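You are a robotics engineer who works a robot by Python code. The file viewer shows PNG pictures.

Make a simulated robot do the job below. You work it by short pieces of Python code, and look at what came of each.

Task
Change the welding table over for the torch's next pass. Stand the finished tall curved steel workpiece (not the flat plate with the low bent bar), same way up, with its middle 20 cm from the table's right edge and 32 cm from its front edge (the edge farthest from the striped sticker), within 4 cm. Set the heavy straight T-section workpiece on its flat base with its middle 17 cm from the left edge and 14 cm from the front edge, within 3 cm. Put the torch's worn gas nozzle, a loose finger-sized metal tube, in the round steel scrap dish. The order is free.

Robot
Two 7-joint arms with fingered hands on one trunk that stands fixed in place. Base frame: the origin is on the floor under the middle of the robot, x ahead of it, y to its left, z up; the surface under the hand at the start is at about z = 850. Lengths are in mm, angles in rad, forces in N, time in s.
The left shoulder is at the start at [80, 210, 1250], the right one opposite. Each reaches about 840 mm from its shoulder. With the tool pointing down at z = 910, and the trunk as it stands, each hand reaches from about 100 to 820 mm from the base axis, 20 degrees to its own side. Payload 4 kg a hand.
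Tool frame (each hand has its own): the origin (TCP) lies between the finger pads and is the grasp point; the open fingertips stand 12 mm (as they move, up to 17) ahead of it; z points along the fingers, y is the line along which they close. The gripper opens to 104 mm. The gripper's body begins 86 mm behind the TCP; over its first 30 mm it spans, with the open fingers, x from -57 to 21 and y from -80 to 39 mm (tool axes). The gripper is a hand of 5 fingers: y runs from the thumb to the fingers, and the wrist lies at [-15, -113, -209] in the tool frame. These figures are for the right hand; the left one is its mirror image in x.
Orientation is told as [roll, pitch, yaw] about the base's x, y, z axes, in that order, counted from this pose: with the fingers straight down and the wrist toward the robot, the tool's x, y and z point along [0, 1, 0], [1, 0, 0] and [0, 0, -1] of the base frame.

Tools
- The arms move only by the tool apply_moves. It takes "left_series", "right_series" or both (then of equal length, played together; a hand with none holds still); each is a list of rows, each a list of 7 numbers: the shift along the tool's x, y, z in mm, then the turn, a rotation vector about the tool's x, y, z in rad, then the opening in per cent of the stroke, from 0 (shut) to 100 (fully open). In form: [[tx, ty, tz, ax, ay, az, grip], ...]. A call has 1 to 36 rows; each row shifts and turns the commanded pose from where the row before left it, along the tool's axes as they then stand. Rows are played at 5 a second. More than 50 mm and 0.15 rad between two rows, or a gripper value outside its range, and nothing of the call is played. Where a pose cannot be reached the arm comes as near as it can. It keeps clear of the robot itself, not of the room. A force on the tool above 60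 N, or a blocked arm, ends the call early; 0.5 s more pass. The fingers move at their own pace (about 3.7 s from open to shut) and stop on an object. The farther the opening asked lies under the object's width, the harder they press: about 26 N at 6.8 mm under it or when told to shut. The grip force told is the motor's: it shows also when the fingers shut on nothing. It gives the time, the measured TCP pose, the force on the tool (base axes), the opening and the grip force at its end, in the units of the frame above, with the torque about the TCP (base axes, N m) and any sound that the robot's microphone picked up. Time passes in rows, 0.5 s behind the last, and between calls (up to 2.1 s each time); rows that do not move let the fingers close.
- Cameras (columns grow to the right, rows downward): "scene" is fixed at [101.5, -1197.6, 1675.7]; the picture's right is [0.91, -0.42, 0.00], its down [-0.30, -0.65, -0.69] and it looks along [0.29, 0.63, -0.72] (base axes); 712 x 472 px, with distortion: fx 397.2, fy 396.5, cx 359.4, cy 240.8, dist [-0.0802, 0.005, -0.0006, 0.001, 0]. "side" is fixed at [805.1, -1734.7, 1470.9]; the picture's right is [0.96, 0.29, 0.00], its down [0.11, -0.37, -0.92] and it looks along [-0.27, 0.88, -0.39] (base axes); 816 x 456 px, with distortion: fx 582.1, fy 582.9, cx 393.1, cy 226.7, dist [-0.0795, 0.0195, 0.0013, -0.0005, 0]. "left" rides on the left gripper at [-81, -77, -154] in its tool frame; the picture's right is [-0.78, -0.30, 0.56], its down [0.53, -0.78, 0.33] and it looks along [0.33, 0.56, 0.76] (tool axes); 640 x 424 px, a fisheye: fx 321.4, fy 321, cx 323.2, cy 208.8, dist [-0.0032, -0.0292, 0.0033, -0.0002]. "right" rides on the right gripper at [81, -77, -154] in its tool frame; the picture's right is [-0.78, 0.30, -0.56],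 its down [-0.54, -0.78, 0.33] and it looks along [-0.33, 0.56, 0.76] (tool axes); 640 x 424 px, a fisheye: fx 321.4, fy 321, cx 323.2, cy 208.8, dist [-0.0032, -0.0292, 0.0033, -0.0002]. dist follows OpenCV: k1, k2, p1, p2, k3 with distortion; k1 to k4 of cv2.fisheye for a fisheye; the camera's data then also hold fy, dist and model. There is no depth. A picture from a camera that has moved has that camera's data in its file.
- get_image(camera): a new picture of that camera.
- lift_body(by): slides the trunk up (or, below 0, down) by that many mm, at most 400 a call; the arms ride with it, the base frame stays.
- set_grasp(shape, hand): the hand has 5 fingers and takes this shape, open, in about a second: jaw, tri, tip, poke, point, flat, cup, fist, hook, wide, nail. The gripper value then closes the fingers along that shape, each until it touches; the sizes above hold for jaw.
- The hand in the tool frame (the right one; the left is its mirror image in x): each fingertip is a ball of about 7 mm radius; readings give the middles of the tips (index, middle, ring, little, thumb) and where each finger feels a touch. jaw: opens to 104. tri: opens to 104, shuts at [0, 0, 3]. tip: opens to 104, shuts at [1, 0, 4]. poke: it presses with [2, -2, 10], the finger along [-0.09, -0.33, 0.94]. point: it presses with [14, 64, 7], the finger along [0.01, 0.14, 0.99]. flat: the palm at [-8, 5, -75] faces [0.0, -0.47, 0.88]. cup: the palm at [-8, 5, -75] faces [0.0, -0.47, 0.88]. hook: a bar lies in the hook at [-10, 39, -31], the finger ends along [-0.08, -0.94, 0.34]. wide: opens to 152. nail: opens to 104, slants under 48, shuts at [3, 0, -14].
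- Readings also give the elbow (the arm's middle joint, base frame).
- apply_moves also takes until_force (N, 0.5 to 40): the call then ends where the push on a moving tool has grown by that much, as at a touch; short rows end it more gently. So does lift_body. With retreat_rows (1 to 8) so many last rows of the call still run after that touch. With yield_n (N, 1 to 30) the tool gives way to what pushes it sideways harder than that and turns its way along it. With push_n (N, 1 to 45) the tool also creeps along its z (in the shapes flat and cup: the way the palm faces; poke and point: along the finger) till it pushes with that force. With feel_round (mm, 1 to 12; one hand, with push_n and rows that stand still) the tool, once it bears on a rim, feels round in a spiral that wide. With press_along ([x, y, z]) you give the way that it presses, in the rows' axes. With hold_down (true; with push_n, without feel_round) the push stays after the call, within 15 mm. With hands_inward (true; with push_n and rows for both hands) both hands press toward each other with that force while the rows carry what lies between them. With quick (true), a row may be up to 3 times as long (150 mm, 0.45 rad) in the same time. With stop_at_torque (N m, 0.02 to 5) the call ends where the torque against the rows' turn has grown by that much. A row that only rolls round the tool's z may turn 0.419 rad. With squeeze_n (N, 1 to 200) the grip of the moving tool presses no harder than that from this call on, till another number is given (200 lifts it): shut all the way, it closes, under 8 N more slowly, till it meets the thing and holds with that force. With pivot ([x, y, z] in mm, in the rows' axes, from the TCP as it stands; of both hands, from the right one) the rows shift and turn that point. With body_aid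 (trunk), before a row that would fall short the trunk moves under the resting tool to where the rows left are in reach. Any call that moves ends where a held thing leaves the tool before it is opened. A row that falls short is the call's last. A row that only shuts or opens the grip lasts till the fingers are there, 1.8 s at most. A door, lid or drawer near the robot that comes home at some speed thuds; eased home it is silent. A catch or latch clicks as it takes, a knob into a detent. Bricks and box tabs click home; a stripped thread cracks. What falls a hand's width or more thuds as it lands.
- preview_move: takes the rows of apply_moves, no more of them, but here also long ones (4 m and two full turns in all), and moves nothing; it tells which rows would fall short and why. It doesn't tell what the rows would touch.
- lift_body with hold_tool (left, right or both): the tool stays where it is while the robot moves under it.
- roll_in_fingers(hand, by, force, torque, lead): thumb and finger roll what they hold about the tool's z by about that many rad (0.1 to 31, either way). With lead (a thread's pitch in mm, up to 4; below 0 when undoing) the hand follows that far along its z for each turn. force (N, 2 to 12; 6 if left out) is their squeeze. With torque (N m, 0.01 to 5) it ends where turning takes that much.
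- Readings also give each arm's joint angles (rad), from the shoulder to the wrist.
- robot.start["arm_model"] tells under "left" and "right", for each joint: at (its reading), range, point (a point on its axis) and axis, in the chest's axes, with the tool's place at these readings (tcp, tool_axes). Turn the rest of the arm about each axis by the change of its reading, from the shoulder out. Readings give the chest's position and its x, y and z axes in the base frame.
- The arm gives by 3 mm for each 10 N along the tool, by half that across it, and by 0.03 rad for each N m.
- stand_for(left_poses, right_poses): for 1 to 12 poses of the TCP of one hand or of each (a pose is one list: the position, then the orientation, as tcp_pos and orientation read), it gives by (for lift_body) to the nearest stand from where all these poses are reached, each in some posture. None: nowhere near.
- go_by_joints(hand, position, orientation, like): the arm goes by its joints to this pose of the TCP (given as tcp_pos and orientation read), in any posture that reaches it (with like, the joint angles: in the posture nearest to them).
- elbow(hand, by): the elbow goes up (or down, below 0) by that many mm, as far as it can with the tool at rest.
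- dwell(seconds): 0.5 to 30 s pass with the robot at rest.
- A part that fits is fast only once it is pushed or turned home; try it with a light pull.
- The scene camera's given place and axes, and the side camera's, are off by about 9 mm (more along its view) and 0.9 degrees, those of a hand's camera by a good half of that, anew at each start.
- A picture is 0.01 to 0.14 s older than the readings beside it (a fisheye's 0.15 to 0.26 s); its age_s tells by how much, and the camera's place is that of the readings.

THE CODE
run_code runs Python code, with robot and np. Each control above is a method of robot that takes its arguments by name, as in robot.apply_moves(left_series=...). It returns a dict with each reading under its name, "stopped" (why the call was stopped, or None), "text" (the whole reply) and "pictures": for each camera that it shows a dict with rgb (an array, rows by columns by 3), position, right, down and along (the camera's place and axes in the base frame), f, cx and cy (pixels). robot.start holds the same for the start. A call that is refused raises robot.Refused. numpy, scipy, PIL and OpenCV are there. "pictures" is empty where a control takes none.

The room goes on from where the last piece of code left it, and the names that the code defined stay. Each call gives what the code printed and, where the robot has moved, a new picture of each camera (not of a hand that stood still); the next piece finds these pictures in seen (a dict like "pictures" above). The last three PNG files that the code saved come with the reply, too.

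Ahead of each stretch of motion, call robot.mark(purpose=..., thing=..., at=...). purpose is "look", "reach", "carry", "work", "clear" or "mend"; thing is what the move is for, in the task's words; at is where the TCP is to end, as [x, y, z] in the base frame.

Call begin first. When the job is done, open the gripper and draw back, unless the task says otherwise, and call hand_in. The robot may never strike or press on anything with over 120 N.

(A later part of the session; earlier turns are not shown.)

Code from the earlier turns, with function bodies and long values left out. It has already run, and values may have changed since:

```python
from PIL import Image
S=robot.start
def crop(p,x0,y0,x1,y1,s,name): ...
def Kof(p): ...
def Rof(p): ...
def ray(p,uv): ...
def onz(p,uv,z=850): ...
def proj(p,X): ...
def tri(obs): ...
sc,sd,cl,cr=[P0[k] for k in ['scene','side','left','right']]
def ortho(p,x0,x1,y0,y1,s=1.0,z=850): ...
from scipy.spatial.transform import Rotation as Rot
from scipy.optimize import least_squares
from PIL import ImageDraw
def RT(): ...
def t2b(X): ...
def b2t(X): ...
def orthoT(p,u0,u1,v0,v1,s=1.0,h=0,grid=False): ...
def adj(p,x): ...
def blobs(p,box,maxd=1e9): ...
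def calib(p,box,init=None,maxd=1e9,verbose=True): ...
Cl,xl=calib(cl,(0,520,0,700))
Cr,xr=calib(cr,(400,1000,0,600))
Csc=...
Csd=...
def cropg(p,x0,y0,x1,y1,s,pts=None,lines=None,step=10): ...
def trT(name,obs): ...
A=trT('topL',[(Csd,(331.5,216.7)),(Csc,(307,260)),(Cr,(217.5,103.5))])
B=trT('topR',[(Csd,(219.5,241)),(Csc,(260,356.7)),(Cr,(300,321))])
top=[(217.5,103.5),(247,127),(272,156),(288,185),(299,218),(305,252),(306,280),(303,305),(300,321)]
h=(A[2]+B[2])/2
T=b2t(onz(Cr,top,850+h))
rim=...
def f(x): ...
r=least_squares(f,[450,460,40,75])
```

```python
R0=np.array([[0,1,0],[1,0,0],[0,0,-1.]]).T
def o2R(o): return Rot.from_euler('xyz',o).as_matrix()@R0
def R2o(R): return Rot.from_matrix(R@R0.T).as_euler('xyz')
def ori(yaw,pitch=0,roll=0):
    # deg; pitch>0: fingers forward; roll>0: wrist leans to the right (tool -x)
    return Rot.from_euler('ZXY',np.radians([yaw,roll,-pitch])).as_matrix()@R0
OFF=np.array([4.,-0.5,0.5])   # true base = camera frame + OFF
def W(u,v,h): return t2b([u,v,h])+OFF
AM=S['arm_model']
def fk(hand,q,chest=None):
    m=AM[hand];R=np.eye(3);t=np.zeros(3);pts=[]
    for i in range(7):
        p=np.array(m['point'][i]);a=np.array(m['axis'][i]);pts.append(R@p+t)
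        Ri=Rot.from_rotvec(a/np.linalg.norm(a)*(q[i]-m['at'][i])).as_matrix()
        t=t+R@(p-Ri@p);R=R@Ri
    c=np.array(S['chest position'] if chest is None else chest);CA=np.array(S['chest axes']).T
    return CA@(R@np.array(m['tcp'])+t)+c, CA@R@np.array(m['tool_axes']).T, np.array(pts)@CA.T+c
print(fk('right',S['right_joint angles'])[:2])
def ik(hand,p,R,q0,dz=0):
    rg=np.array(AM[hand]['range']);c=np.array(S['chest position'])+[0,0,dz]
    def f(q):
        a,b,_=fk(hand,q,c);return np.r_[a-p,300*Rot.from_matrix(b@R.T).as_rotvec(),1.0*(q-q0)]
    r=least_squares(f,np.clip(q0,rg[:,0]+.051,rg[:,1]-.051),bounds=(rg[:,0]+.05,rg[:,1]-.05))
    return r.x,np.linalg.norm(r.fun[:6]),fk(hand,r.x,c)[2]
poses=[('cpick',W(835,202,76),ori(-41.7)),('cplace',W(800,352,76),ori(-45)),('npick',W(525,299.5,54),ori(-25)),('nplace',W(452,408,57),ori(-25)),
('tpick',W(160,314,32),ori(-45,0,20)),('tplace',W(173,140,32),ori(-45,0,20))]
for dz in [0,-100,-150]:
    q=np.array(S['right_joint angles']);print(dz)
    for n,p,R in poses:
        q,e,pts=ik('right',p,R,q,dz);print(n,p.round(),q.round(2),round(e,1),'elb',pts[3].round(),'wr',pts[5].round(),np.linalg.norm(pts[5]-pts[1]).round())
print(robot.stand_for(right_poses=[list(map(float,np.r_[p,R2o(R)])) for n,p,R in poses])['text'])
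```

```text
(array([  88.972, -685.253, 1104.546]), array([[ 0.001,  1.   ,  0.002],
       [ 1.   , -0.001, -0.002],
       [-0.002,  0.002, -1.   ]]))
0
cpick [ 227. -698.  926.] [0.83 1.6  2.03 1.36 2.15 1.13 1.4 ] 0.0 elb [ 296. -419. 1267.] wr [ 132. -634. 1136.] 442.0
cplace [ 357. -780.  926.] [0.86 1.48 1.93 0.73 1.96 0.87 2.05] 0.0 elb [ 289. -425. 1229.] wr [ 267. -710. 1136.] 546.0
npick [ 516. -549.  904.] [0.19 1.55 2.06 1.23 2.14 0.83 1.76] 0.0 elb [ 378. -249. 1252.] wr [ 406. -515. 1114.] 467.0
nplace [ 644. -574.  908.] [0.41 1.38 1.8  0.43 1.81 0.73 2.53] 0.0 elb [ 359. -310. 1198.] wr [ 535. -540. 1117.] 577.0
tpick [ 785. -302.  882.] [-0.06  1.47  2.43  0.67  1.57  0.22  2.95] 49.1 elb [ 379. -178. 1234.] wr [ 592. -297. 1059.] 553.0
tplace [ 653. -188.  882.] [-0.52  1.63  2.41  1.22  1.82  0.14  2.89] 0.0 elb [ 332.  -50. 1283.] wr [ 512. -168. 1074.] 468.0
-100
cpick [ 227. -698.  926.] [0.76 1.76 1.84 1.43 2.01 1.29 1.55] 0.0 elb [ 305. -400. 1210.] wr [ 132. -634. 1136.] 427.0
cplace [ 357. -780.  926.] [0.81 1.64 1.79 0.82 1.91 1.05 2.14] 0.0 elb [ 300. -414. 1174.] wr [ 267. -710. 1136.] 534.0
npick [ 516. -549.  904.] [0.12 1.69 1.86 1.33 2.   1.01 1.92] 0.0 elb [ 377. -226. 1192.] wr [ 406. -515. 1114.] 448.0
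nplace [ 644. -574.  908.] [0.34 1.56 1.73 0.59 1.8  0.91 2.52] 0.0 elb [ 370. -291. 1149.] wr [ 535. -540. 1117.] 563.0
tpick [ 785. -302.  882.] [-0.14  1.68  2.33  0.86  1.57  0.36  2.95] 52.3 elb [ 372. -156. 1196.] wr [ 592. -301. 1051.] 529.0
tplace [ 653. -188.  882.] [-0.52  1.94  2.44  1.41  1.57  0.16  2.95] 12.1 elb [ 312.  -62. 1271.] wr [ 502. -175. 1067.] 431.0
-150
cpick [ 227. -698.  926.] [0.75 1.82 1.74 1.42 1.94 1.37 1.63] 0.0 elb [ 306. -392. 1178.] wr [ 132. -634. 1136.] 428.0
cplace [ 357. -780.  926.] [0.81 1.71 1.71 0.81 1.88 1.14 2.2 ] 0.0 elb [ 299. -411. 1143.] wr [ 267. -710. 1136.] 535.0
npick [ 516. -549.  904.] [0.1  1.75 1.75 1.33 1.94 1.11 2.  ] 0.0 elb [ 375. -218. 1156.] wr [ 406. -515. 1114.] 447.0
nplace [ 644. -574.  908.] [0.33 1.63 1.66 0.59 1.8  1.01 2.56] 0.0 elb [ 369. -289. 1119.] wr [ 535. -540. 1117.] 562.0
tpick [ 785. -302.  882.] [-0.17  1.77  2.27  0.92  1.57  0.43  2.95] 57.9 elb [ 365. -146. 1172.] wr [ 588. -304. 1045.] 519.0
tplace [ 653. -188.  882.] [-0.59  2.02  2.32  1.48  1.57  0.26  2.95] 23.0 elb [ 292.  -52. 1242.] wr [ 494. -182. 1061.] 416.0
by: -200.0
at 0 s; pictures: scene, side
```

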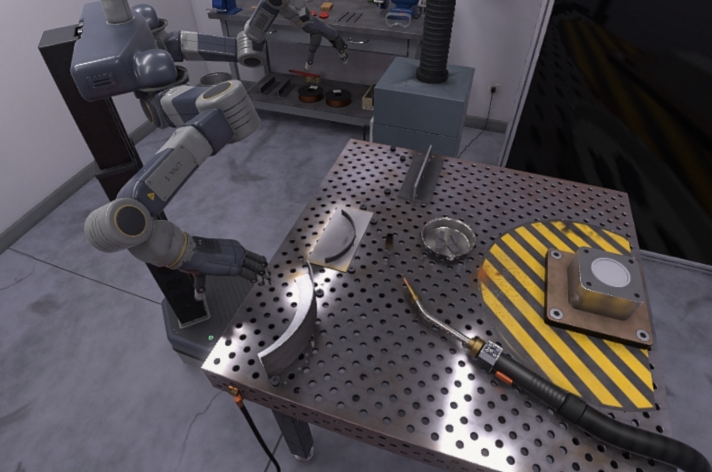

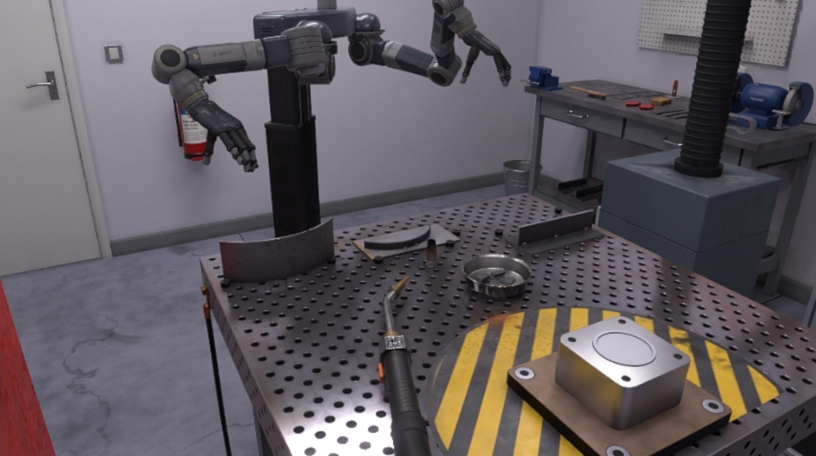

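```python
def ik3(hand,p,R,q0,q3,dz=0):
    c=np.array(S['chest position'])+[0,0,dz]
    def f(q):
        a,b,_=fk(hand,q,c);return np.r_[a-p,300*Rot.from_matrix(b@R.T).as_rotvec(),100*(q[2]-q3)]
    r=least_squares(f,q0)
    q=(r.x+np.pi)%(2*np.pi)-np.pi
    return q,np.linalg.norm(r.fun[:6]),fk(hand,q,c)[2]
for dz in [0,-100]:
  for pitch,roll in [(0,10),(0,15),(0,20),(0,30),(10,10),(10,20)]:
    for n,p in [('pick',W(160,314,32)),('plac',W(173,140,32))]:
        for q3 in [2.3,1.6,0.9]:
            q,e,pts=ik3('right',p,ori(-45,pitch,roll),np.array([0.1,1.4,q3,.6,1.6,.4,2.9]),q3,dz)
            print(dz,pitch,roll,n,q.round(2),round(e,1),pts[3].round(),np.linalg.norm(pts[5]-pts[1]).round())
```

```text
0 0 10 pick [ 0.13  1.25  2.3  -0.13  0.36  0.78 -2.1 ] 9.9 [ 368. -234. 1168.] 601.0
0 0 10 pick [ 0.15  1.29  1.6  -0.13  1.02  0.75 -2.05] 9.9 [ 368. -234. 1168.] 601.0
0 0 10 pick [ 0.14  1.34  0.9  -0.13  1.71  0.71 -2.03] 9.9 [ 368. -234. 1168.] 601.0
0 0 10 plac [-0.57  1.59  2.3   1.11  0.82  0.3  -2.39] 0.0 [ 324.  -35. 1268.] 490.0
0 0 10 plac [-0.73  1.19  1.6   1.11  1.77  0.72 -2.63] 0.0 [ 273.   -9. 1137.] 490.0
0 0 10 plac [-0.6   0.83  0.9   1.11  2.26  1.06 -2.43] 0.0 [ 247.  -78. 1038.] 490.0
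0 0 15 pick [ 0.16  1.24  2.3  -0.13  0.43  0.72 -2.11] 1.8 [ 367. -240. 1165.] 601.0
0 0 15 pick [ 0.17  1.28  1.6  -0.13  1.08  0.69 -2.06] 1.8 [ 367. -240. 1165.] 601.0
0 0 15 pick [ 0.16  1.33  0.9  -0.13  1.78  0.64 -2.05] 1.8 [ 367. -240. 1165.] 601.0
0 0 15 plac [-0.58  1.59  2.3   1.17  1.24  0.23 -2.76] 0.0 [ 323.  -34. 1268.] 478.0
0 0 15 plac [-0.75  1.15  1.6   1.17  1.95  0.7  -2.73] 0.0 [ 267.   -8. 1128.] 478.0
0 0 15 plac [-0.6   0.78  0.9   1.17  2.37  1.03 -2.44] 0.0 [ 237.  -83. 1027.] 478.0
0 0 20 pick [ 0.07  1.32  2.3   0.15  0.65  0.52 -2.27] 0.0 [ 374. -215. 1189.] 595.0
0 0 20 pick [ 0.05  1.27  1.6   0.15  1.4   0.56 -2.32] 0.0 [ 367. -204. 1162.] 595.0
0 0 20 pick [ 0.06  1.22  0.9   0.15  2.08  0.62 -2.31] 0.0 [ 358. -212. 1135.] 595.0
0 0 20 plac [-0.58  1.58  2.3   1.22  1.83  0.22  3.  ] 0.0 [ 323.  -34. 1266.] 468.0
0 0 20 plac [-0.76  1.12  1.6   1.22  2.14  0.68 -2.82] 0.0 [ 261.   -9. 1118.] 468.0
0 0 20 plac [-0.6   0.73  0.9   1.22  2.49  0.99 -2.45] 0.0 [ 228.  -89. 1017.] 468.0
0 0 30 pick [ 0.03  1.35  2.3   0.37  1.23  0.33 -2.74] 0.0 [ 376. -204. 1197.] 583.0
0 0 30 pick [-0.02  1.23  1.6   0.37  1.94  0.46 -2.74] 0.0 [ 363. -184. 1150.] 583.0
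0 0 30 pick [ 0.02  1.11  0.9   0.37  2.49  0.56 -2.59] 0.0 [ 344. -200. 1106.] 583.0
0 0 30 plac [-0.57  1.54  2.3   1.3   2.62  0.35  2.34] 0.0 [ 325.  -36. 1254.] 453.0
0 0 30 plac [-0.78  1.03  1.6   1.3   2.52  0.68 -2.98] 0.0 [ 249.  -15. 1095.] 453.0
0 0 30 plac [-0.6   0.62  0.9   1.3   2.72  0.9  -2.46] 0.0 [ 207. -104.  999.] 453.0
0 10 10 pick [-0.01  1.29  2.3   0.11  0.12  0.6  -1.86] 0.0 [ 372. -193. 1179.] 597.0
0 10 10 pick [-0.02  1.25  1.6   0.11  0.87  0.62 -1.92] 0.0 [ 365. -184. 1157.] 597.0
0 10 10 pick [-0.01  1.22  0.9   0.11  1.58  0.65 -1.94] 0.0 [ 357. -192. 1135.] 597.0
0 10 10 plac [-0.67  1.54  2.3   1.15  0.11  0.2  -1.6 ] 0.0 [ 307.  -13. 1254.] 482.0
0 10 10 plac [-0.84  1.11  1.6   1.15  1.62  0.58 -2.41] 0.0 [ 245.    4. 1117.] 482.0
0 10 10 plac [-0.69  0.75  0.9   1.15  2.11  0.95 -2.25] 0.0 [ 220.  -74. 1021.] 482.0
0 10 20 pick [-0.08  1.35  2.3   0.39  0.31  0.3  -1.91] 0.0 [ 374. -173. 1197.] 581.0
0 10 20 pick [-0.13  1.22  1.6   0.39  1.29  0.4  -2.19] 0.0 [ 357. -154. 1148.] 581.0
0 10 20 pick [-0.08  1.1   0.9   0.39  1.96  0.53 -2.17] 0.0 [ 339. -173. 1102.] 581.0
0 10 20 plac [-0.67  1.53  2.3   1.25 -3.14  0.02  1.79] 0.0 [ 305.  -11. 1249.] 464.0
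0 10 20 plac [-0.87  1.04  1.6   1.25  2.    0.51 -2.58] 0.0 [ 231.    1. 1098.] 464.0
0 10 20 plac [-0.7   0.65  0.9   1.25  2.3   0.86 -2.23] 0.0 [ 201.  -87. 1003.] 463.0
-100 0 10 pick [ 0.01  1.52  2.3   0.18  0.51  0.81 -2.28] 0.0 [ 380. -199. 1149.] 594.0
-100 0 10 pick [-0.01  1.47  1.6   0.18  1.25  0.86 -2.34] 0.0 [ 378. -187. 1119.] 594.0
-100 0 10 pick [ 0.01  1.41  0.9   0.18  1.94  0.92 -2.34] 0.0 [ 374. -197. 1088.] 594.0
-100 0 10 plac [-0.6   1.86  2.3   1.24  0.66  0.4  -2.41] 0.0 [ 306.  -39. 1248.] 466.0
-100 0 10 plac [-0.77  1.42  1.6   1.24  1.63  0.83 -2.74] 0.0 [ 279.   11. 1106.] 466.0
-100 0 10 plac [-0.62  1.    0.9   1.24  2.19  1.25 -2.57] 0.0 [271. -54. 977.] 466.0
-100 0 15 pick [-0.03  1.57  2.3   0.36  0.66  0.67 -2.39] 0.0 [ 379. -186. 1163.] 583.0
-100 0 15 pick [-0.08  1.46  1.6   0.36  1.43  0.78 -2.48] 0.0 [ 376. -168. 1116.] 583.0
-100 0 15 pick [-0.04  1.34  0.9   0.36  2.1   0.9  -2.45] 0.0 [ 368. -184. 1069.] 583.0
-100 0 15 plac [-0.6   1.87  2.3   1.3   0.94  0.32 -2.64] 0.0 [ 305.  -39. 1251.] 453.0
-100 0 15 plac [-0.78  1.4   1.6   1.3   1.79  0.81 -2.83] 0.0 [ 276.   12. 1099.] 453.0
-100 0 15 plac [-0.62  0.95  0.9   1.3   2.3   1.23 -2.58] 0.0 [264. -59. 966.] 453.0
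-100 0 20 pick [-0.05  1.6   2.3   0.48  0.83  0.56 -2.51] 0.0 [ 378. -180. 1171.] 574.0
-100 0 20 pick [-0.11  1.44  1.6   0.48  1.61  0.72 -2.61] 0.0 [ 373. -157. 1112.] 574.0
-100 0 20 pick [-0.06  1.29  0.9   0.48  2.25  0.87 -2.53] 0.0 [ 363. -177. 1053.] 574.0
-100 0 20 plac [-0.59  1.87  2.3   1.36  1.36  0.27 -3.  ] 0.0 [ 306.  -40. 1251.] 441.0
-100 0 20 plac [-0.79  1.37  1.6   1.36  1.96  0.8  -2.91] 0.0 [ 273.   13. 1091.] 441.0
-100 0 20 plac [-0.62  0.91  0.9   1.36  2.41  1.21 -2.58] 0.0 [256. -64. 954.] 441.0
-100 0 30 pick [-0.06  1.61  2.3   0.63  1.32  0.44 -2.9 ] 0.0 [ 377. -176. 1175.] 558.0
-100 0 30 pick [-0.15  1.4   1.6   0.63  1.99  0.66 -2.86] 0.0 [ 370. -147. 1100.] 558.0
-100 0 30 pick [-0.08  1.2   0.9   0.63  2.53  0.83 -2.66] 0.0 [ 353. -173. 1028.] 558.0
-100 0 30 plac [-0.58  1.85  2.3   1.46  2.22  0.33  2.54] 0.0 [ 310.  -41. 1245.] 421.0
-100 0 30 plac [-0.8   1.29  1.6   1.46  2.31  0.82 -3.05] 0.0 [ 267.   11. 1068.] 421.0
-100 0 30 plac [-0.61  0.8   0.9   1.46  2.63  1.15 -2.56] 0.0 [240. -78. 932.] 421.0
-100 10 10 pick [-0.14  1.58  2.3   0.48  0.31  0.55 -2.11] 0.0 [ 375. -153. 1165.] 574.0
-100 10 10 pick [-0.2   1.42  1.6   0.48  1.19  0.67 -2.33] 0.0 [ 366. -130. 1106.] 574.0
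-100 10 10 pick [-0.15  1.27  0.9   0.48  1.89  0.83 -2.33] 0.0 [ 357. -152. 1048.] 574.0
-100 10 10 plac [-0.69  1.82  2.3   1.3   0.16  0.26 -1.85] 0.0 [ 292.  -16. 1238.] 453.0
-100 10 10 plac [-0.88  1.35  1.6   1.3   1.55  0.67 -2.6 ] 0.0 [ 252.   28. 1085.] 453.0
-100 10 10 plac [-0.72  0.91  0.9   1.3   2.09  1.12 -2.46] 0.0 [243. -48. 956.] 453.0
-100 10 20 pick [-0.17  1.61  2.3   0.65  0.61  0.33 -2.29] 0.0 [ 372. -145. 1175.] 555.0
-100 10 20 pick [-0.25  1.39  1.6   0.65  1.55  0.54 -2.55] 0.0 [ 361. -116. 1098.] 555.0
-100 10 20 pick [-0.18  1.18  0.9   0.65  2.15  0.76 -2.45] 0.0 [ 345. -146. 1024.] 555.0
-100 10 20 plac [-0.69  1.83  2.3   1.41  1.01  0.06 -2.57] 0.0 [ 291.  -16. 1238.] 431.0
-100 10 20 plac [-0.9   1.29  1.6   1.41  1.9   0.63 -2.76] 0.0 [ 244.   29. 1068.] 431.0
-100 10 20 plac [-0.72  0.82  0.9   1.41  2.28  1.06 -2.43] 0.0 [228. -59. 935.] 431.0
at 0 s; pictures: none, as the robot has not moved
```

```python
trT('hose base',[(Csc,(432,78)),(Csd,(698,168))])
print('hood ray',ray(Cl,(85,122)),'hose top',ray(Cl,(40,45)),'hose base',ray(Cl,(228,137)),Cl['position'])
from scipy.spatial.transform import Slerp
from scipy.interpolate import PchipInterpolator
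last=S
CMD={h:[np.array(S[h+'_tcp_pos'],float),o2R(S[h+'_orientation']),100.] for h in ['left','right']}
def rows_from(start,seq):
    p,R,_=start;rows=[]
    for p2,R2,g in seq:
        rows.append([float(x) for x in np.r_[R.T@(p2-p),Rot.from_matrix(R.T@R2).as_rotvec(),np.clip(g,0,100)]]);p,R=p2,R2
    return rows
def path(start,wps,n=None,step=30,astep=0.09,ease=True):
    K=[start]+list(wps)
    d=[max(np.linalg.norm(b[0]-a[0])/step,Rot.from_matrix(a[1].T@b[1]).magnitude()/astep,1e-3) for a,b in zip(K,K[1:])]
    t=np.r_[0,np.cumsum(d)]
    if n is None: n=int(np.ceil(t[-1]*(1.3 if ease else 1)))
    s=np.arange(1,n+1)/n
    if ease: s=0.5*s+0.5*(1-np.cos(np.pi*s))/2
    s=np.clip(s*t[-1],0,t[-1])
    P=PchipInterpolator(t,np.array([k[0] for k in K]))(s)
    Rs=Slerp(t,Rot.from_matrix([k[1] for k in K]))(s).as_matrix()
    g=np.interp(s,t,[k[2] for k in K])
    return [[P[i],Rs[i],g[i]] for i in range(n)]
def show(r,h='right'):
    print('t',r['time'],'stopped',r['stopped'])
    for l in r['text'].split('\n'):
        if not l.startswith(('left' if h=='right' else 'right','chest axes','time')): print(l)
    print('table',b2t(np.array(r[h+'_tcp_pos'])-OFF).round(1),'cmd',CMD[h][0].round(1),R2o(CMD[h][1]))
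def play(right=None,left=None,**kw):
    global last
    a={}
    if right: a['right_series']=rows_from(CMD['right'],right)
    if left: a['left_series']=rows_from(CMD['left'],left)
    r=robot.apply_moves(**a,**kw); last=r
    for h,s in (('right',right),('left',left)):
        if s:
            CMD[h]=list(s[-1]) if not r['stopped'] else [np.array(r[h+'_tcp_pos'],float),o2R(r[h+'_orientation']),s[-1][2]]
    show(r); return r
Rc=ori(-41.7)
pr=path(CMD['right'],[[W(835,202,135),Rc,50]],n=16)
pl=path(CMD['left'],[[np.array([520.,330,1230]),ori(45),100]],n=16)
print(robot.preview_move(right_series=rows_from(CMD['right'],pr),left_series=rows_from(CMD['left'],pl))['text'])
print(ik('left',pl[-1][0],pl[-1][1],np.array(S['left_joint angles'])))
```

```text
hose base [-539.9  208.1   58.2] [1202.7  266.7  908.2] [array([ 0.5, -1.2]), array([-1. ,  1.6])]
hood ray [[ 0.78   0.622 -0.07 ]] hose top [[0.836 0.513 0.194]] hose base [[ 0.777  0.417 -0.471]] [ 456.471 -168.261 1363.849]
every row is in reach
left fingertips at the last pose, as now bent (base frame): [[564.0, 368.0, 1226.0], [553.0, 380.0, 1225.0], [541.0, 393.0, 1229.0], [528.0, 402.0, 1248.0], [477.0, 289.0, 1227.0]]
right fingertips at the last pose, as now bent (base frame): [[274.0, -731.0, 984.0], [264.0, -744.0, 983.0], [252.0, -757.0, 987.0], [241.0, -767.0, 1006.0], [183.0, -657.0, 984.0]]
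(array([ 0.902,  1.753, -1.047,  1.55 ,  1.062, -1.957,  1.214]), np.float64(0.010013543149764235), array([[  79.797,  209.862, 1319.514],
       [  79.824,  209.807, 1249.513],
       [ 134.723,  279.346, 1265.796],
       [ 250.254,  453.474, 1293.947],
       [ 299.4  ,  381.102, 1338.156],
       [ 429.13 ,  260.426, 1439.297],
       [ 458.939,  290.19 , 1383.363]]))
at 0 s; pictures: scene, side
```

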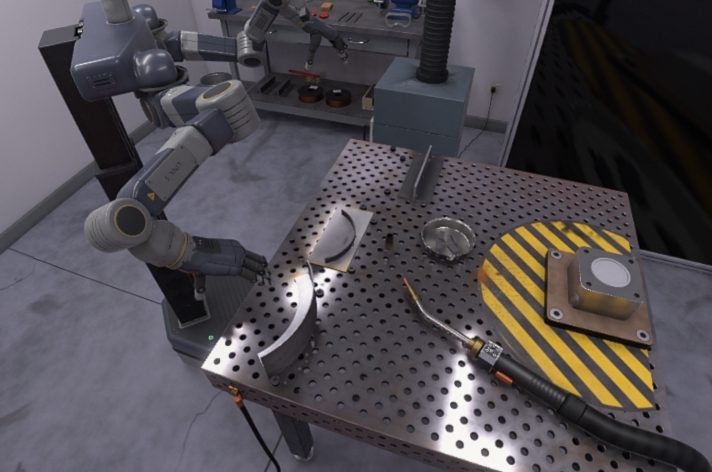

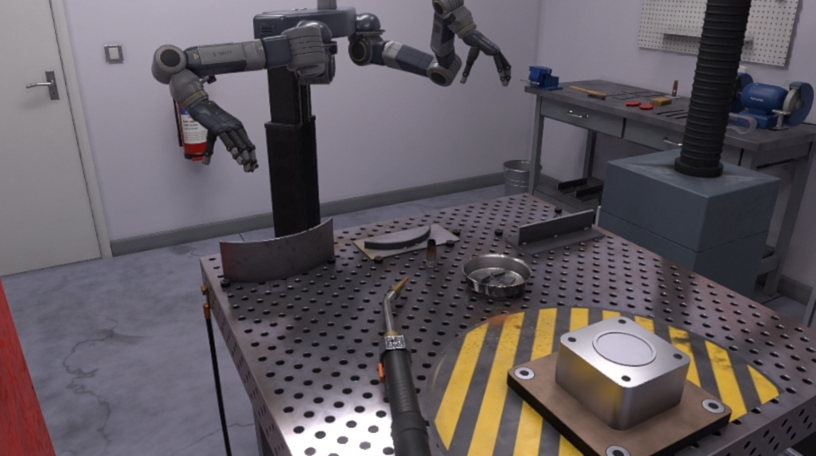

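```python
pr=path(CMD['right'],[[W(835,202,130),Rc,45]],n=18)
pl=path(CMD['left'],[[np.array([550.,330,1190]),ori(45),100]],n=18)
robot.mark(purpose='reach',thing='tall curved steel workpiece',at=W(835,202,76).tolist())
r=play(pr,pl)
print(r['left_tcp_pos'],r['left_elbow'])
```

```text
t 4.8 stopped None
right_tcp_pos: [226.2, -697.1, 982.3]
right_orientation: [-0.005, -0.006, -0.724]
right_wrist_force: [0.6, 0.0, -0.1]
right_torque: [-0.02, 0.0, -0.03]
right_gripper_width: 46.7
right_grip_force: 0.1
right_shape: jaw
right_fingertips: [[5.9, 30.4, 3.8], [-10.9, 29.9, 3.7], [-26.7, 32.3, 0.1], [-42.9, 32.2, -12.3], [-0.2, -31.9, 2.6]]
right_joint angles: [0.787, 1.696, 1.936, 1.429, 2.08, 1.22, 1.459]
right_elbow: [302.0, -411.1, 1294.3]
right joints allow a turn about the tool's z of: [1.047, -1.745]
trunk travel left (down, up): [-625.0, 215.0]
chest position: [0.9, -0.3, 1249.9]
table [834.7 200.8 131.8] cmd [ 226.8 -698.2  980.5] [ 0.     0.    -0.728]
[548.9, 330.0, 1189.1] [248.8, 455.0, 1292.5]
at 5 s; pictures: scene, right, left, side
```

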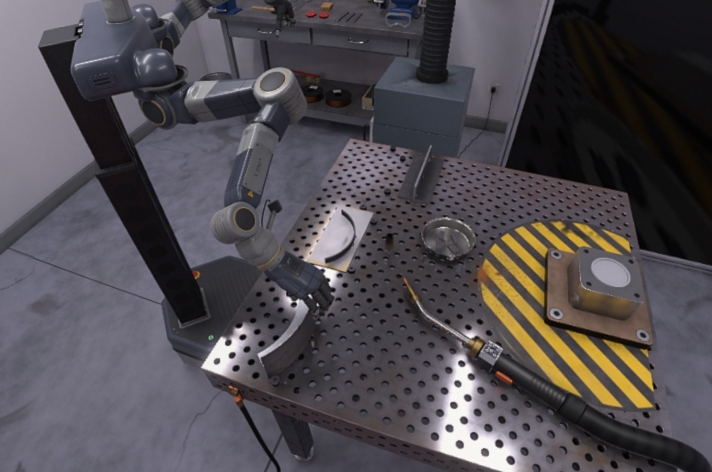

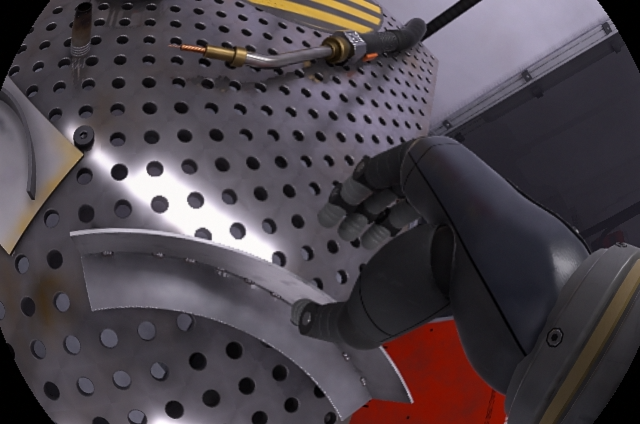

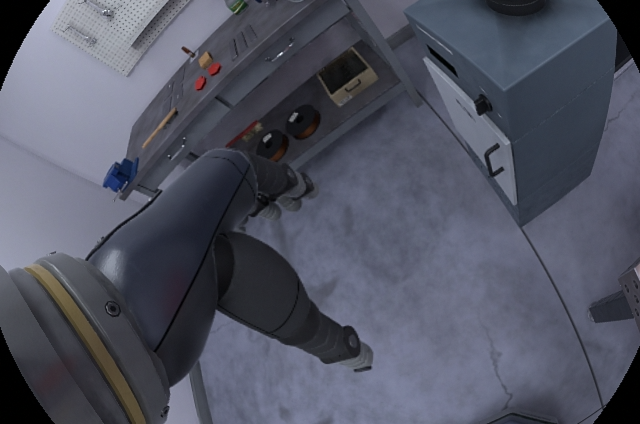

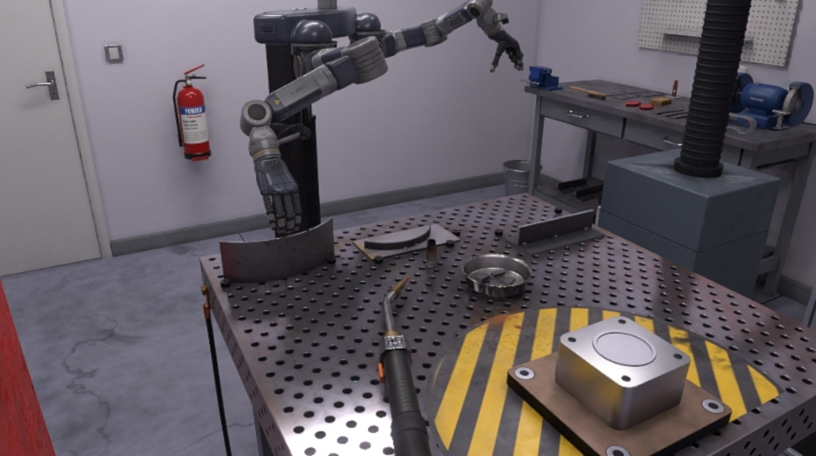

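```python
def wr(C,k): q=dict(C); q['rgb']=seen[k]['rgb']; return q
def tips(r,h='right'): return np.array(r[h+'_fingertips'])@o2R(r[h+'_orientation']).T+np.array(r[h+'_tcp_pos'])
C1,x1=calib(seen['right'],(500,1000,0,650),maxd=600)
HE=[(cr,Cr,S),(seen['right'],C1,r)]
tp=tips(r)-OFF
a=cropg(wr(Csc,'scene'),280,265,350,330,9,pts=tp);b=cropg(wr(Csd,'side'),250,185,320,250,9,pts=tp)
Image.fromarray(np.hstack([a,b])).save('a.png')
cropg(C1,270,140,450,360,4,pts=tp).save('b.png')
```

```text
135 152 rms 0.6902358418846014 [-5.747 -1.939 -7.521] [-0.021 -0.2   -0.161]
at 5 s; pictures: a.png, b.png
```

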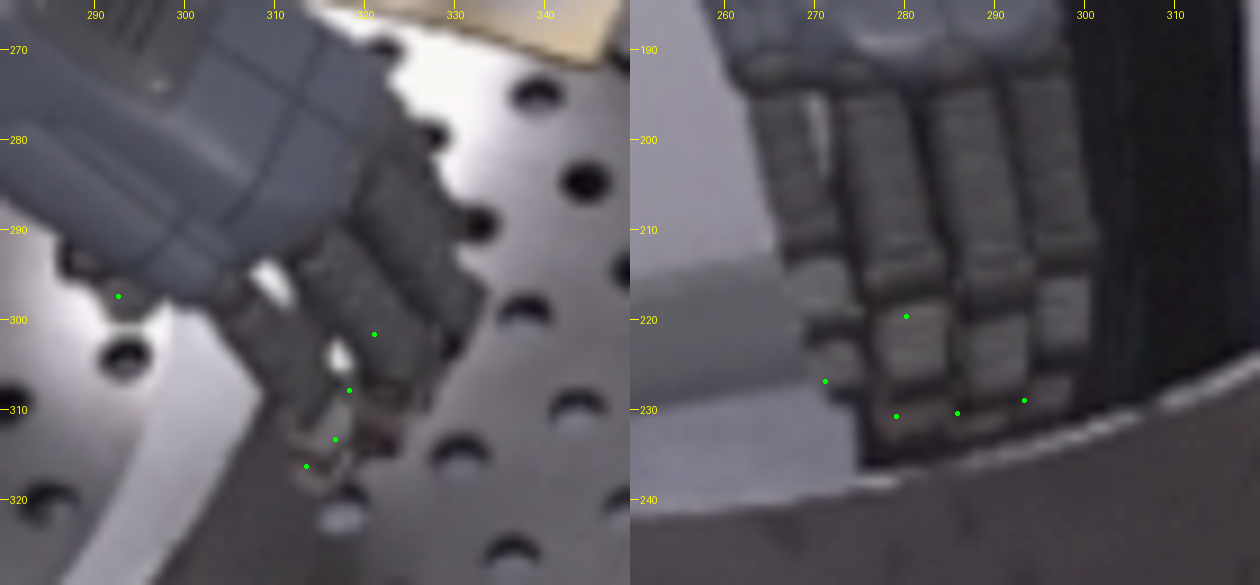

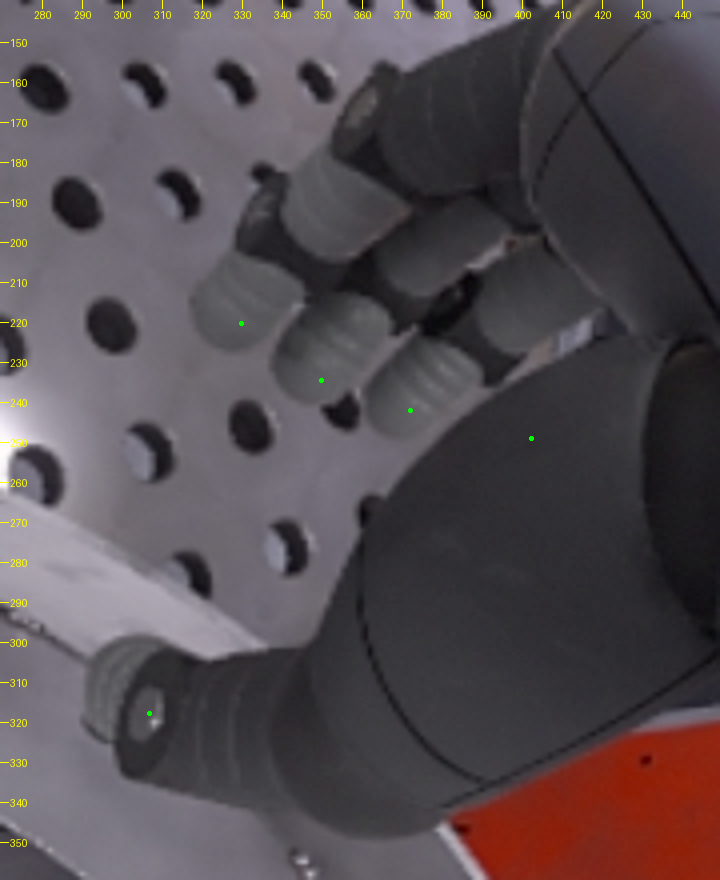

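```python
OFF=np.array([1.2,-1.3,0.5])
pc=W(835,201.7,74)
robot.mark(purpose='reach',thing='tall curved steel workpiece',at=pc.tolist())
r=play(path(CMD['right'],[[pc,Rc,22]],n=8),until_force=8)
if not r['stopped']:
    r=play([[pc,Rc,0]]*3)
```

```text
t 7.5 stopped None
right_tcp_pos: [223.9, -697.6, 924.9]
right_orientation: [-0.005, -0.006, -0.724]
right_wrist_force: [-1.0, -0.4, -0.4]
right_torque: [0.0, 0.02, -0.03]
right_gripper_width: 21.7
right_grip_force: 0.0
right_shape: jaw
right_fingertips: [[5.6, 14.5, 4.2], [-11.0, 18.4, 3.6], [-27.3, 18.9, -0.1], [-42.7, 20.9, -12.4], [0.5, -10.6, 1.1]]
right_joint angles: [0.829, 1.583, 2.014, 1.368, 2.182, 1.155, 1.388]
right_elbow: [295.7, -417.0, 1260.8]
right joints allow a turn about the tool's z of: [0.873, -1.571]
trunk travel left (down, up): [-625.0, 215.0]
chest position: [0.9, -0.5, 1249.9]
table [834.1 200.9  74.4] cmd [ 223.8 -698.8  924.5] [ 0.     0.    -0.728]
t 9.7 stopped None
right_tcp_pos: [224.0, -698.1, 925.0]
right_orientation: [-0.005, -0.008, -0.721]
right_wrist_force: [0.4, -1.2, -0.2]
right_mean force: [0.29, -0.33, -0.11]
right_torque: [-0.02, -0.06, 0.12]
right_gripper_width: 1.4
right_grip_force: 26.2
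right_shape: jaw
right_fingertips: [[5.1, 2.4, 2.9], [-9.7, 2.8, 3.1], [-26.5, 1.9, 0.6], [-43.1, 0.0, -12.3], [0.5, -8.0, 1.4]]
right_touch: [[4.5, -0.9, 3.0], [-10.3, -2.3, 3.4], [-26.1, -4.0, -0.2], -, [1.6, -3.8, 1.2]]
right_joint angles: [0.833, 1.583, 2.014, 1.367, 2.182, 1.159, 1.384]
right_elbow: [295.0, -417.7, 1261.5]
right joints allow a turn about the tool's z of: [0.873, -1.571]
trunk travel left (down, up): [-625.0, 215.0]
chest position: [0.9, -0.8, 1250.0]
table [834.4 201.3  74.5] cmd [ 223.8 -698.8  924.5] [ 0.     0.    -0.728]
at 10 s; pictures: scene, right, side
```

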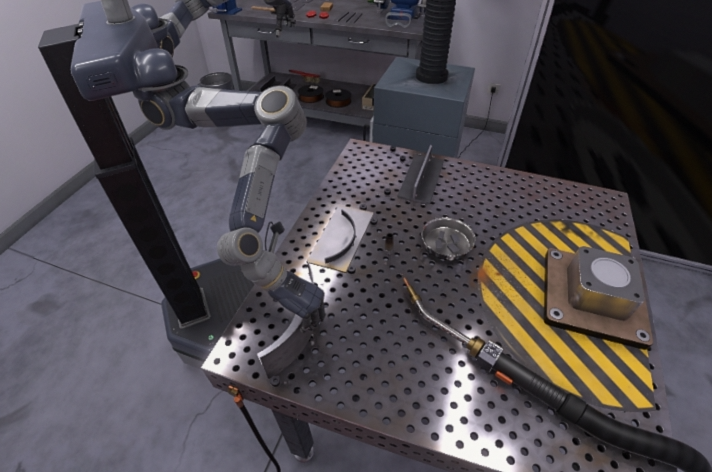

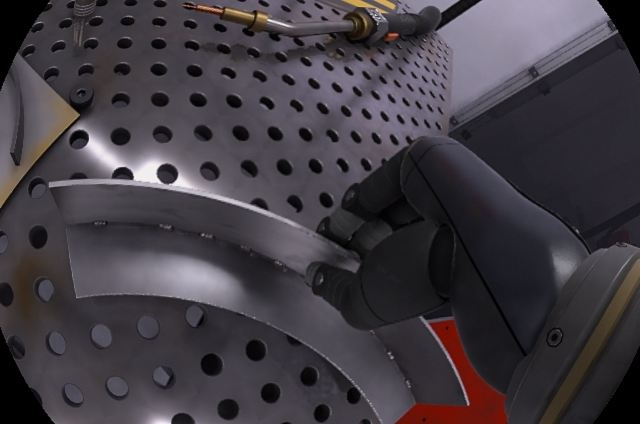

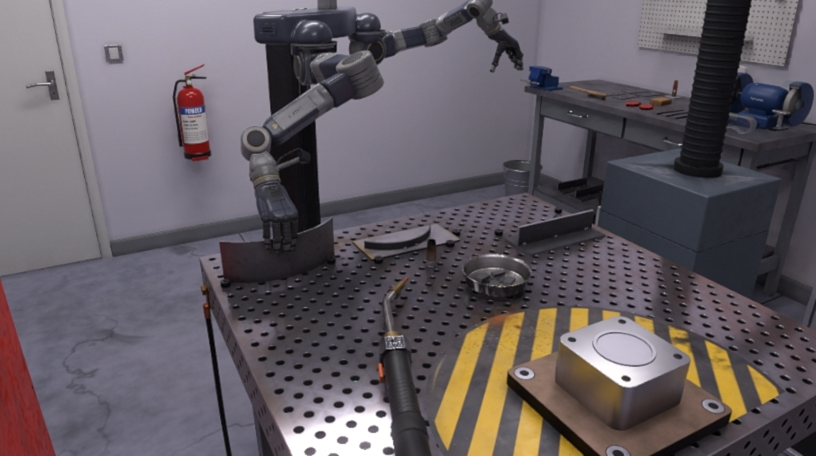

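```python
robot.mark(purpose='carry',thing='tall curved steel workpiece',at=W(800,353,74).tolist())
r=play(path(CMD['right'],[[pc+[0,0,45],Rc,0]],n=7))
```

```text
t 11.4 stopped None
right_tcp_pos: [225.2, -697.6, 970.7]
right_orientation: [-0.006, -0.007, -0.723]
right_wrist_force: [0.0, 0.2, -7.9]
right_torque: [-0.11, -0.11, 0.03]
right_gripper_width: 0.0
right_grip_force: 26.2
right_shape: jaw
right_fingertips: [[6.8, 1.8, 3.4], [-10.4, 1.0, 2.4], [-28.1, -0.9, -1.7], [-43.1, 0.0, -12.3], [0.9, -9.8, 1.2]]
right_touch: [[5.9, -1.3, 4.0], [-10.3, -2.7, 3.7], -, -, [2.0, -5.3, -0.3]]
right_joint angles: [0.805, 1.676, 1.955, 1.422, 2.103, 1.211, 1.433]
right_elbow: [298.1, -413.6, 1290.2]
right joints allow a turn about the tool's z of: [1.047, -1.571]
trunk travel left (down, up): [-625.0, 215.0]
chest position: [1.6, -1.1, 1249.5]
table [833.2 201.8 120.2] cmd [ 223.8 -698.8  969.5] [ 0.     0.    -0.728]
at 11 s; pictures: scene, right, side
```

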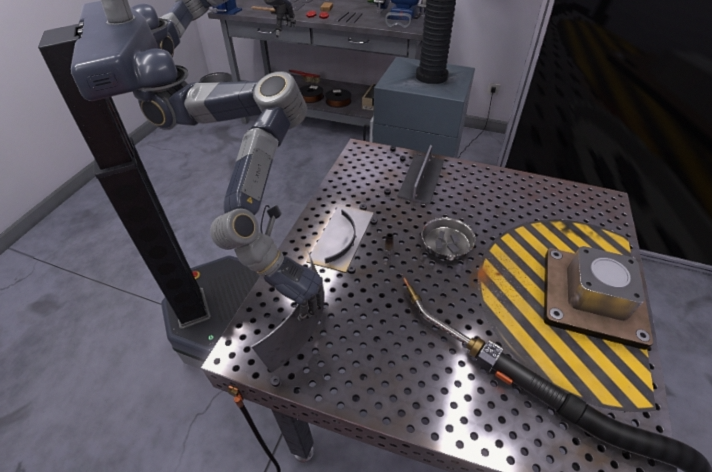

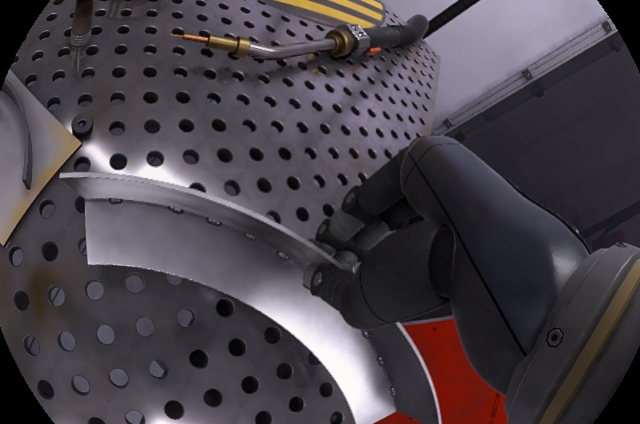

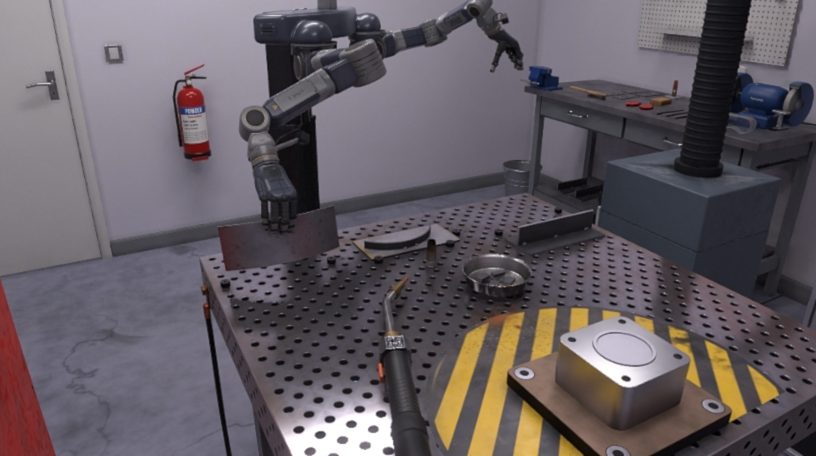

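```python
C2,x2=calib(seen['right'],(500,1000,0,650),maxd=600); HE.append((seen['right'],C2,r))
cropg(wr(Csd,'side'),205,195,355,300,8).save('a.png')
cropg(wr(Csc,'scene'),240,245,350,395,7).save('b.png')
cropg(C2,40,150,460,424,3,step=20).save('c.png')
```

```text
17 142 rms 0.9465294298492708 [-16.961  -8.978   5.186] [ 1.838 -2.546  0.146]
at 11 s; pictures: a.png, b.png, c.png
```

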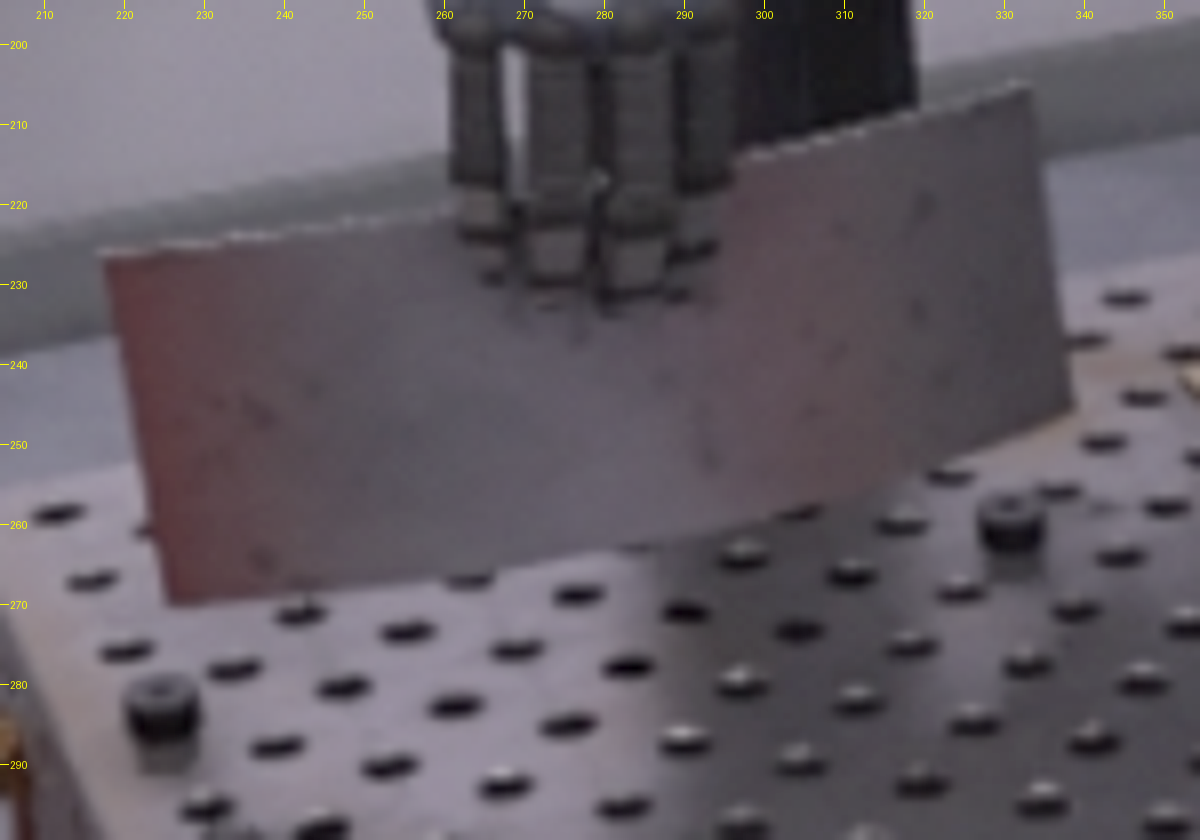

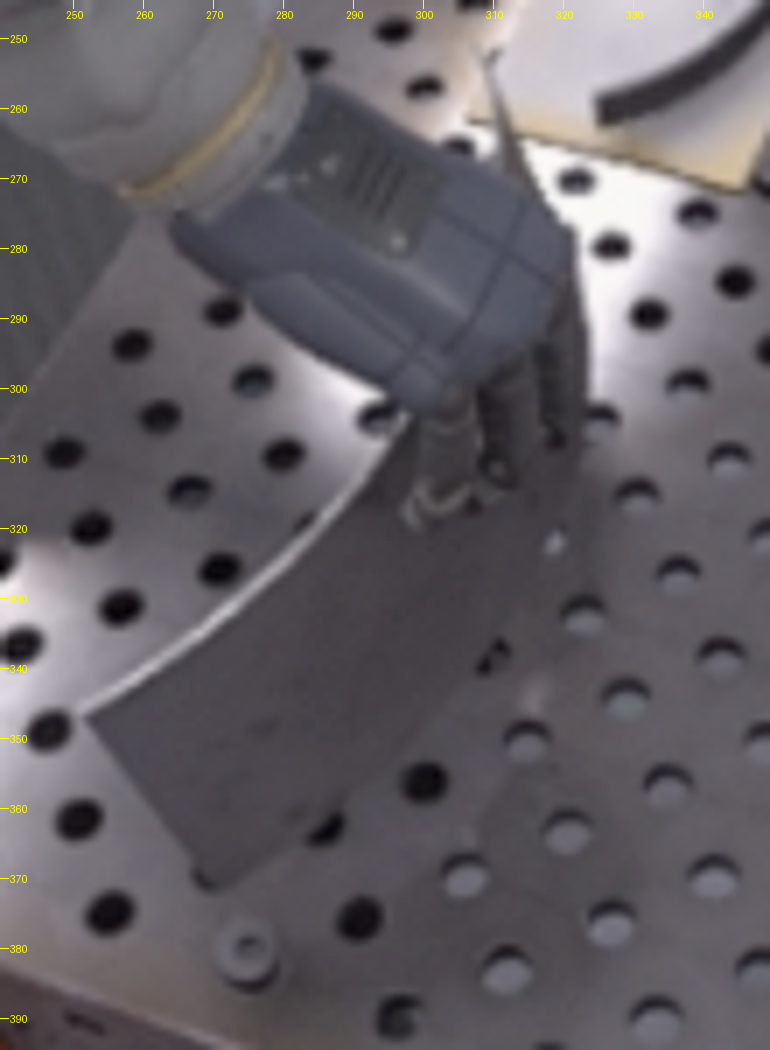

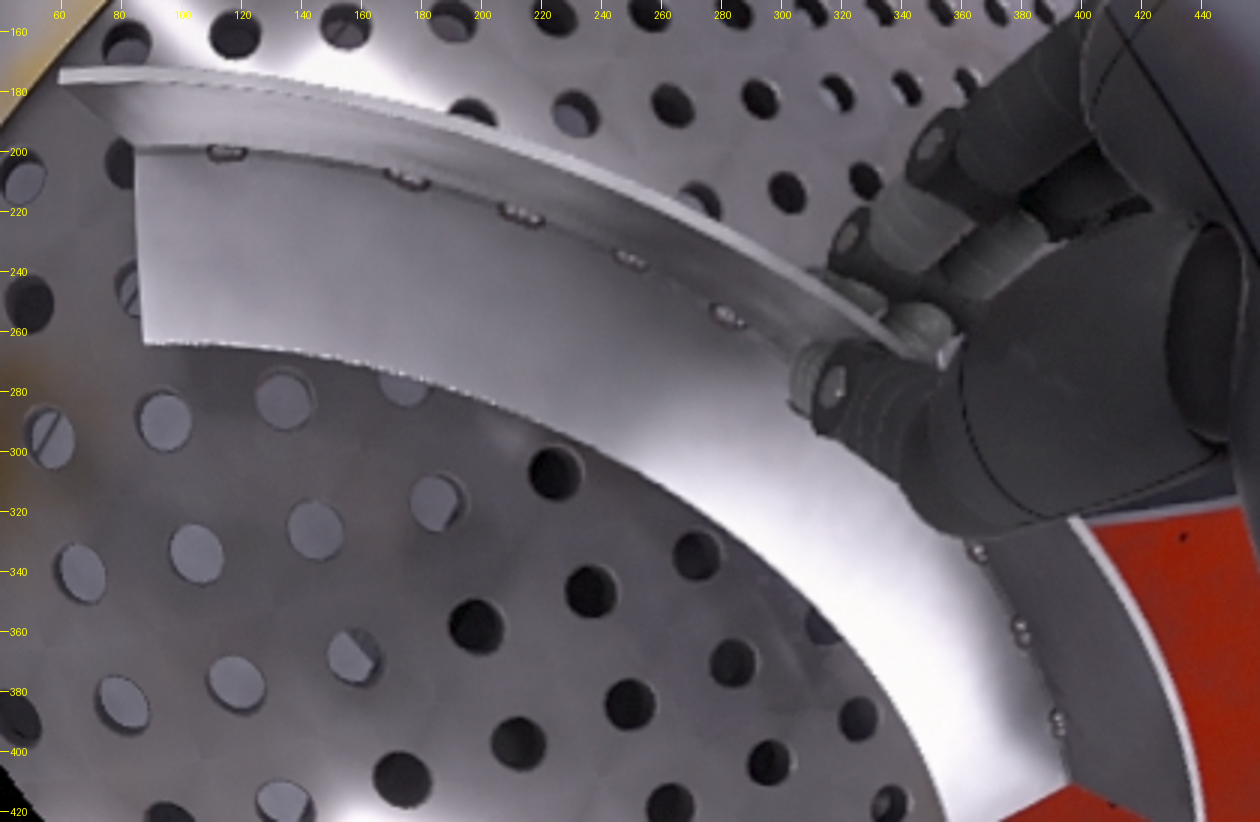

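```python
HE.pop()
def precal(p,ref=1):
    a,b,_=HE[ref]
    q=dict(p); Ra,Rb,Rp=Rof(a),Rof(b),Rof(p)
    q['position']=p['position']+Rp.T@(Ra@(b['position']+OFF-a['position']))-OFF
    Rq=Rb@Ra.T@Rp
    q['right'],q['down'],q['along']=Rq
    return q
C2,x2=calib(precal(seen['right']),(500,1000,0,650),maxd=600); HE.append((seen['right'],C2,r))
tR=trT('topR',[(Csd,(217.3,226.3)),(Csc,(251,346.5))])
bR=trT('botR',[(Csd,(225.5,270)),(Csc,(270,372))])
tL=trT('topL',[(Csd,(333,205)),(Csc,(309,252)),(C2,(59.5,175))])
d=tR-bR;print(d,np.degrees(np.arctan2(-d[1],d[2])),'botL',tL-d,proj(Csd,t2b(tL-d)))
```

```text
125 149 rms 0.6608708645514086 [-0.32  -0.425 -0.06 ] [0.006 0.19  0.037]
topR [970.8 142.  129. ] [  84.3 -750.8  979. ] [array([-0.3,  0.2]), array([ 0.1, -0.3])]
botR [969.7 165.6  33.1] [ 101.6 -766.7  883.1] [array([-0.5,  0.3]), array([ 0.2, -0.5])]
topL [703.  148.7 131.8] [ 279.  -566.9  981.8] [array([0. , 0.5]), array([ 0. , -1.1]), array([2.9, 2.5])]
[  1.117 -23.535  95.935] 13.78346470182868 botL [701.88  172.262  35.838] [[338.918 246.457]]
at 11 s; pictures: none, as the robot has not moved
```

```python
r=play(path(CMD['right'],[[W(812,290,119),Rc,0],[W(799,333,92),Rc,0]],n=14))
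if not r['stopped']:
    r=play(path(CMD['right'],[[W(799,335,84),Rc,0],[W(799,353,73),Rc,0]],n=9),until_force=14)
```

```text
t 15.3 stopped None
right_tcp_pos: [341.4, -765.3, 943.3]
right_orientation: [0.0, -0.005, -0.725]
right_wrist_force: [0.4, -0.4, -7.6]
right_torque: [-0.08, -0.1, 0.0]
right_gripper_width: 0.0
right_grip_force: 25.3
right_shape: jaw
right_fingertips: [[6.8, 1.8, 3.4], [-9.7, 2.6, 3.8], [-26.6, -1.9, -0.2], [-43.1, 0.0, -12.3], [0.9, -9.8, 1.2]]
right_touch: [[6.9, -2.1, 5.0], [-9.0, -3.0, 4.7], [-26.6, -7.2, -0.1], -, [-0.1, -5.3, -0.1]]
right_joint angles: [0.827, 1.55, 1.953, 0.899, 2.0, 0.963, 1.869]
right_elbow: [295.4, -418.8, 1250.9]
right joints allow a turn about the tool's z of: [0.698, -0.698]
trunk travel left (down, up): [-625.0, 215.0]
chest position: [3.7, -2.6, 1249.5]
table [798.4 331.7  92.8] cmd [ 341.9 -766.6  942.5] [ 0.     0.    -0.728]
t 17.6 stopped None
right_tcp_pos: [355.4, -778.5, 926.6]
right_orientation: [-0.001, -0.002, -0.724]
right_wrist_force: [-0.4, 0.4, -4.6]
right_torque: [-0.03, 0.03, -0.04]
right_gripper_width: 0.0
right_grip_force: 25.8
right_shape: jaw
right_fingertips: [[5.5, 3.4, 3.4], [-11.7, 0.8, 4.3], [-26.6, -1.9, -0.2], [-43.1, 0.0, -12.3], [0.8, -9.3, 0.8]]
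right_touch: [[6.0, -0.8, 3.1], [-10.7, -3.4, 3.5], [-24.9, -7.0, -1.6], -, [-0.3, -4.1, 2.1]]
right_joint angles: [0.881, 1.491, 1.944, 0.738, 1.97, 0.911, 1.963]
right_elbow: [284.9, -431.4, 1233.5]
right joints allow a turn about the tool's z of: [0.698, -0.524]
trunk travel left (down, up): [-625.0, 215.0]
chest position: [2.7, -1.9, 1250.5]
table [797.8 351.   76.1] cmd [ 356.  -780.8  923.5] [ 0.     0.    -0.728]
at 18 s; pictures: scene, right, side
```

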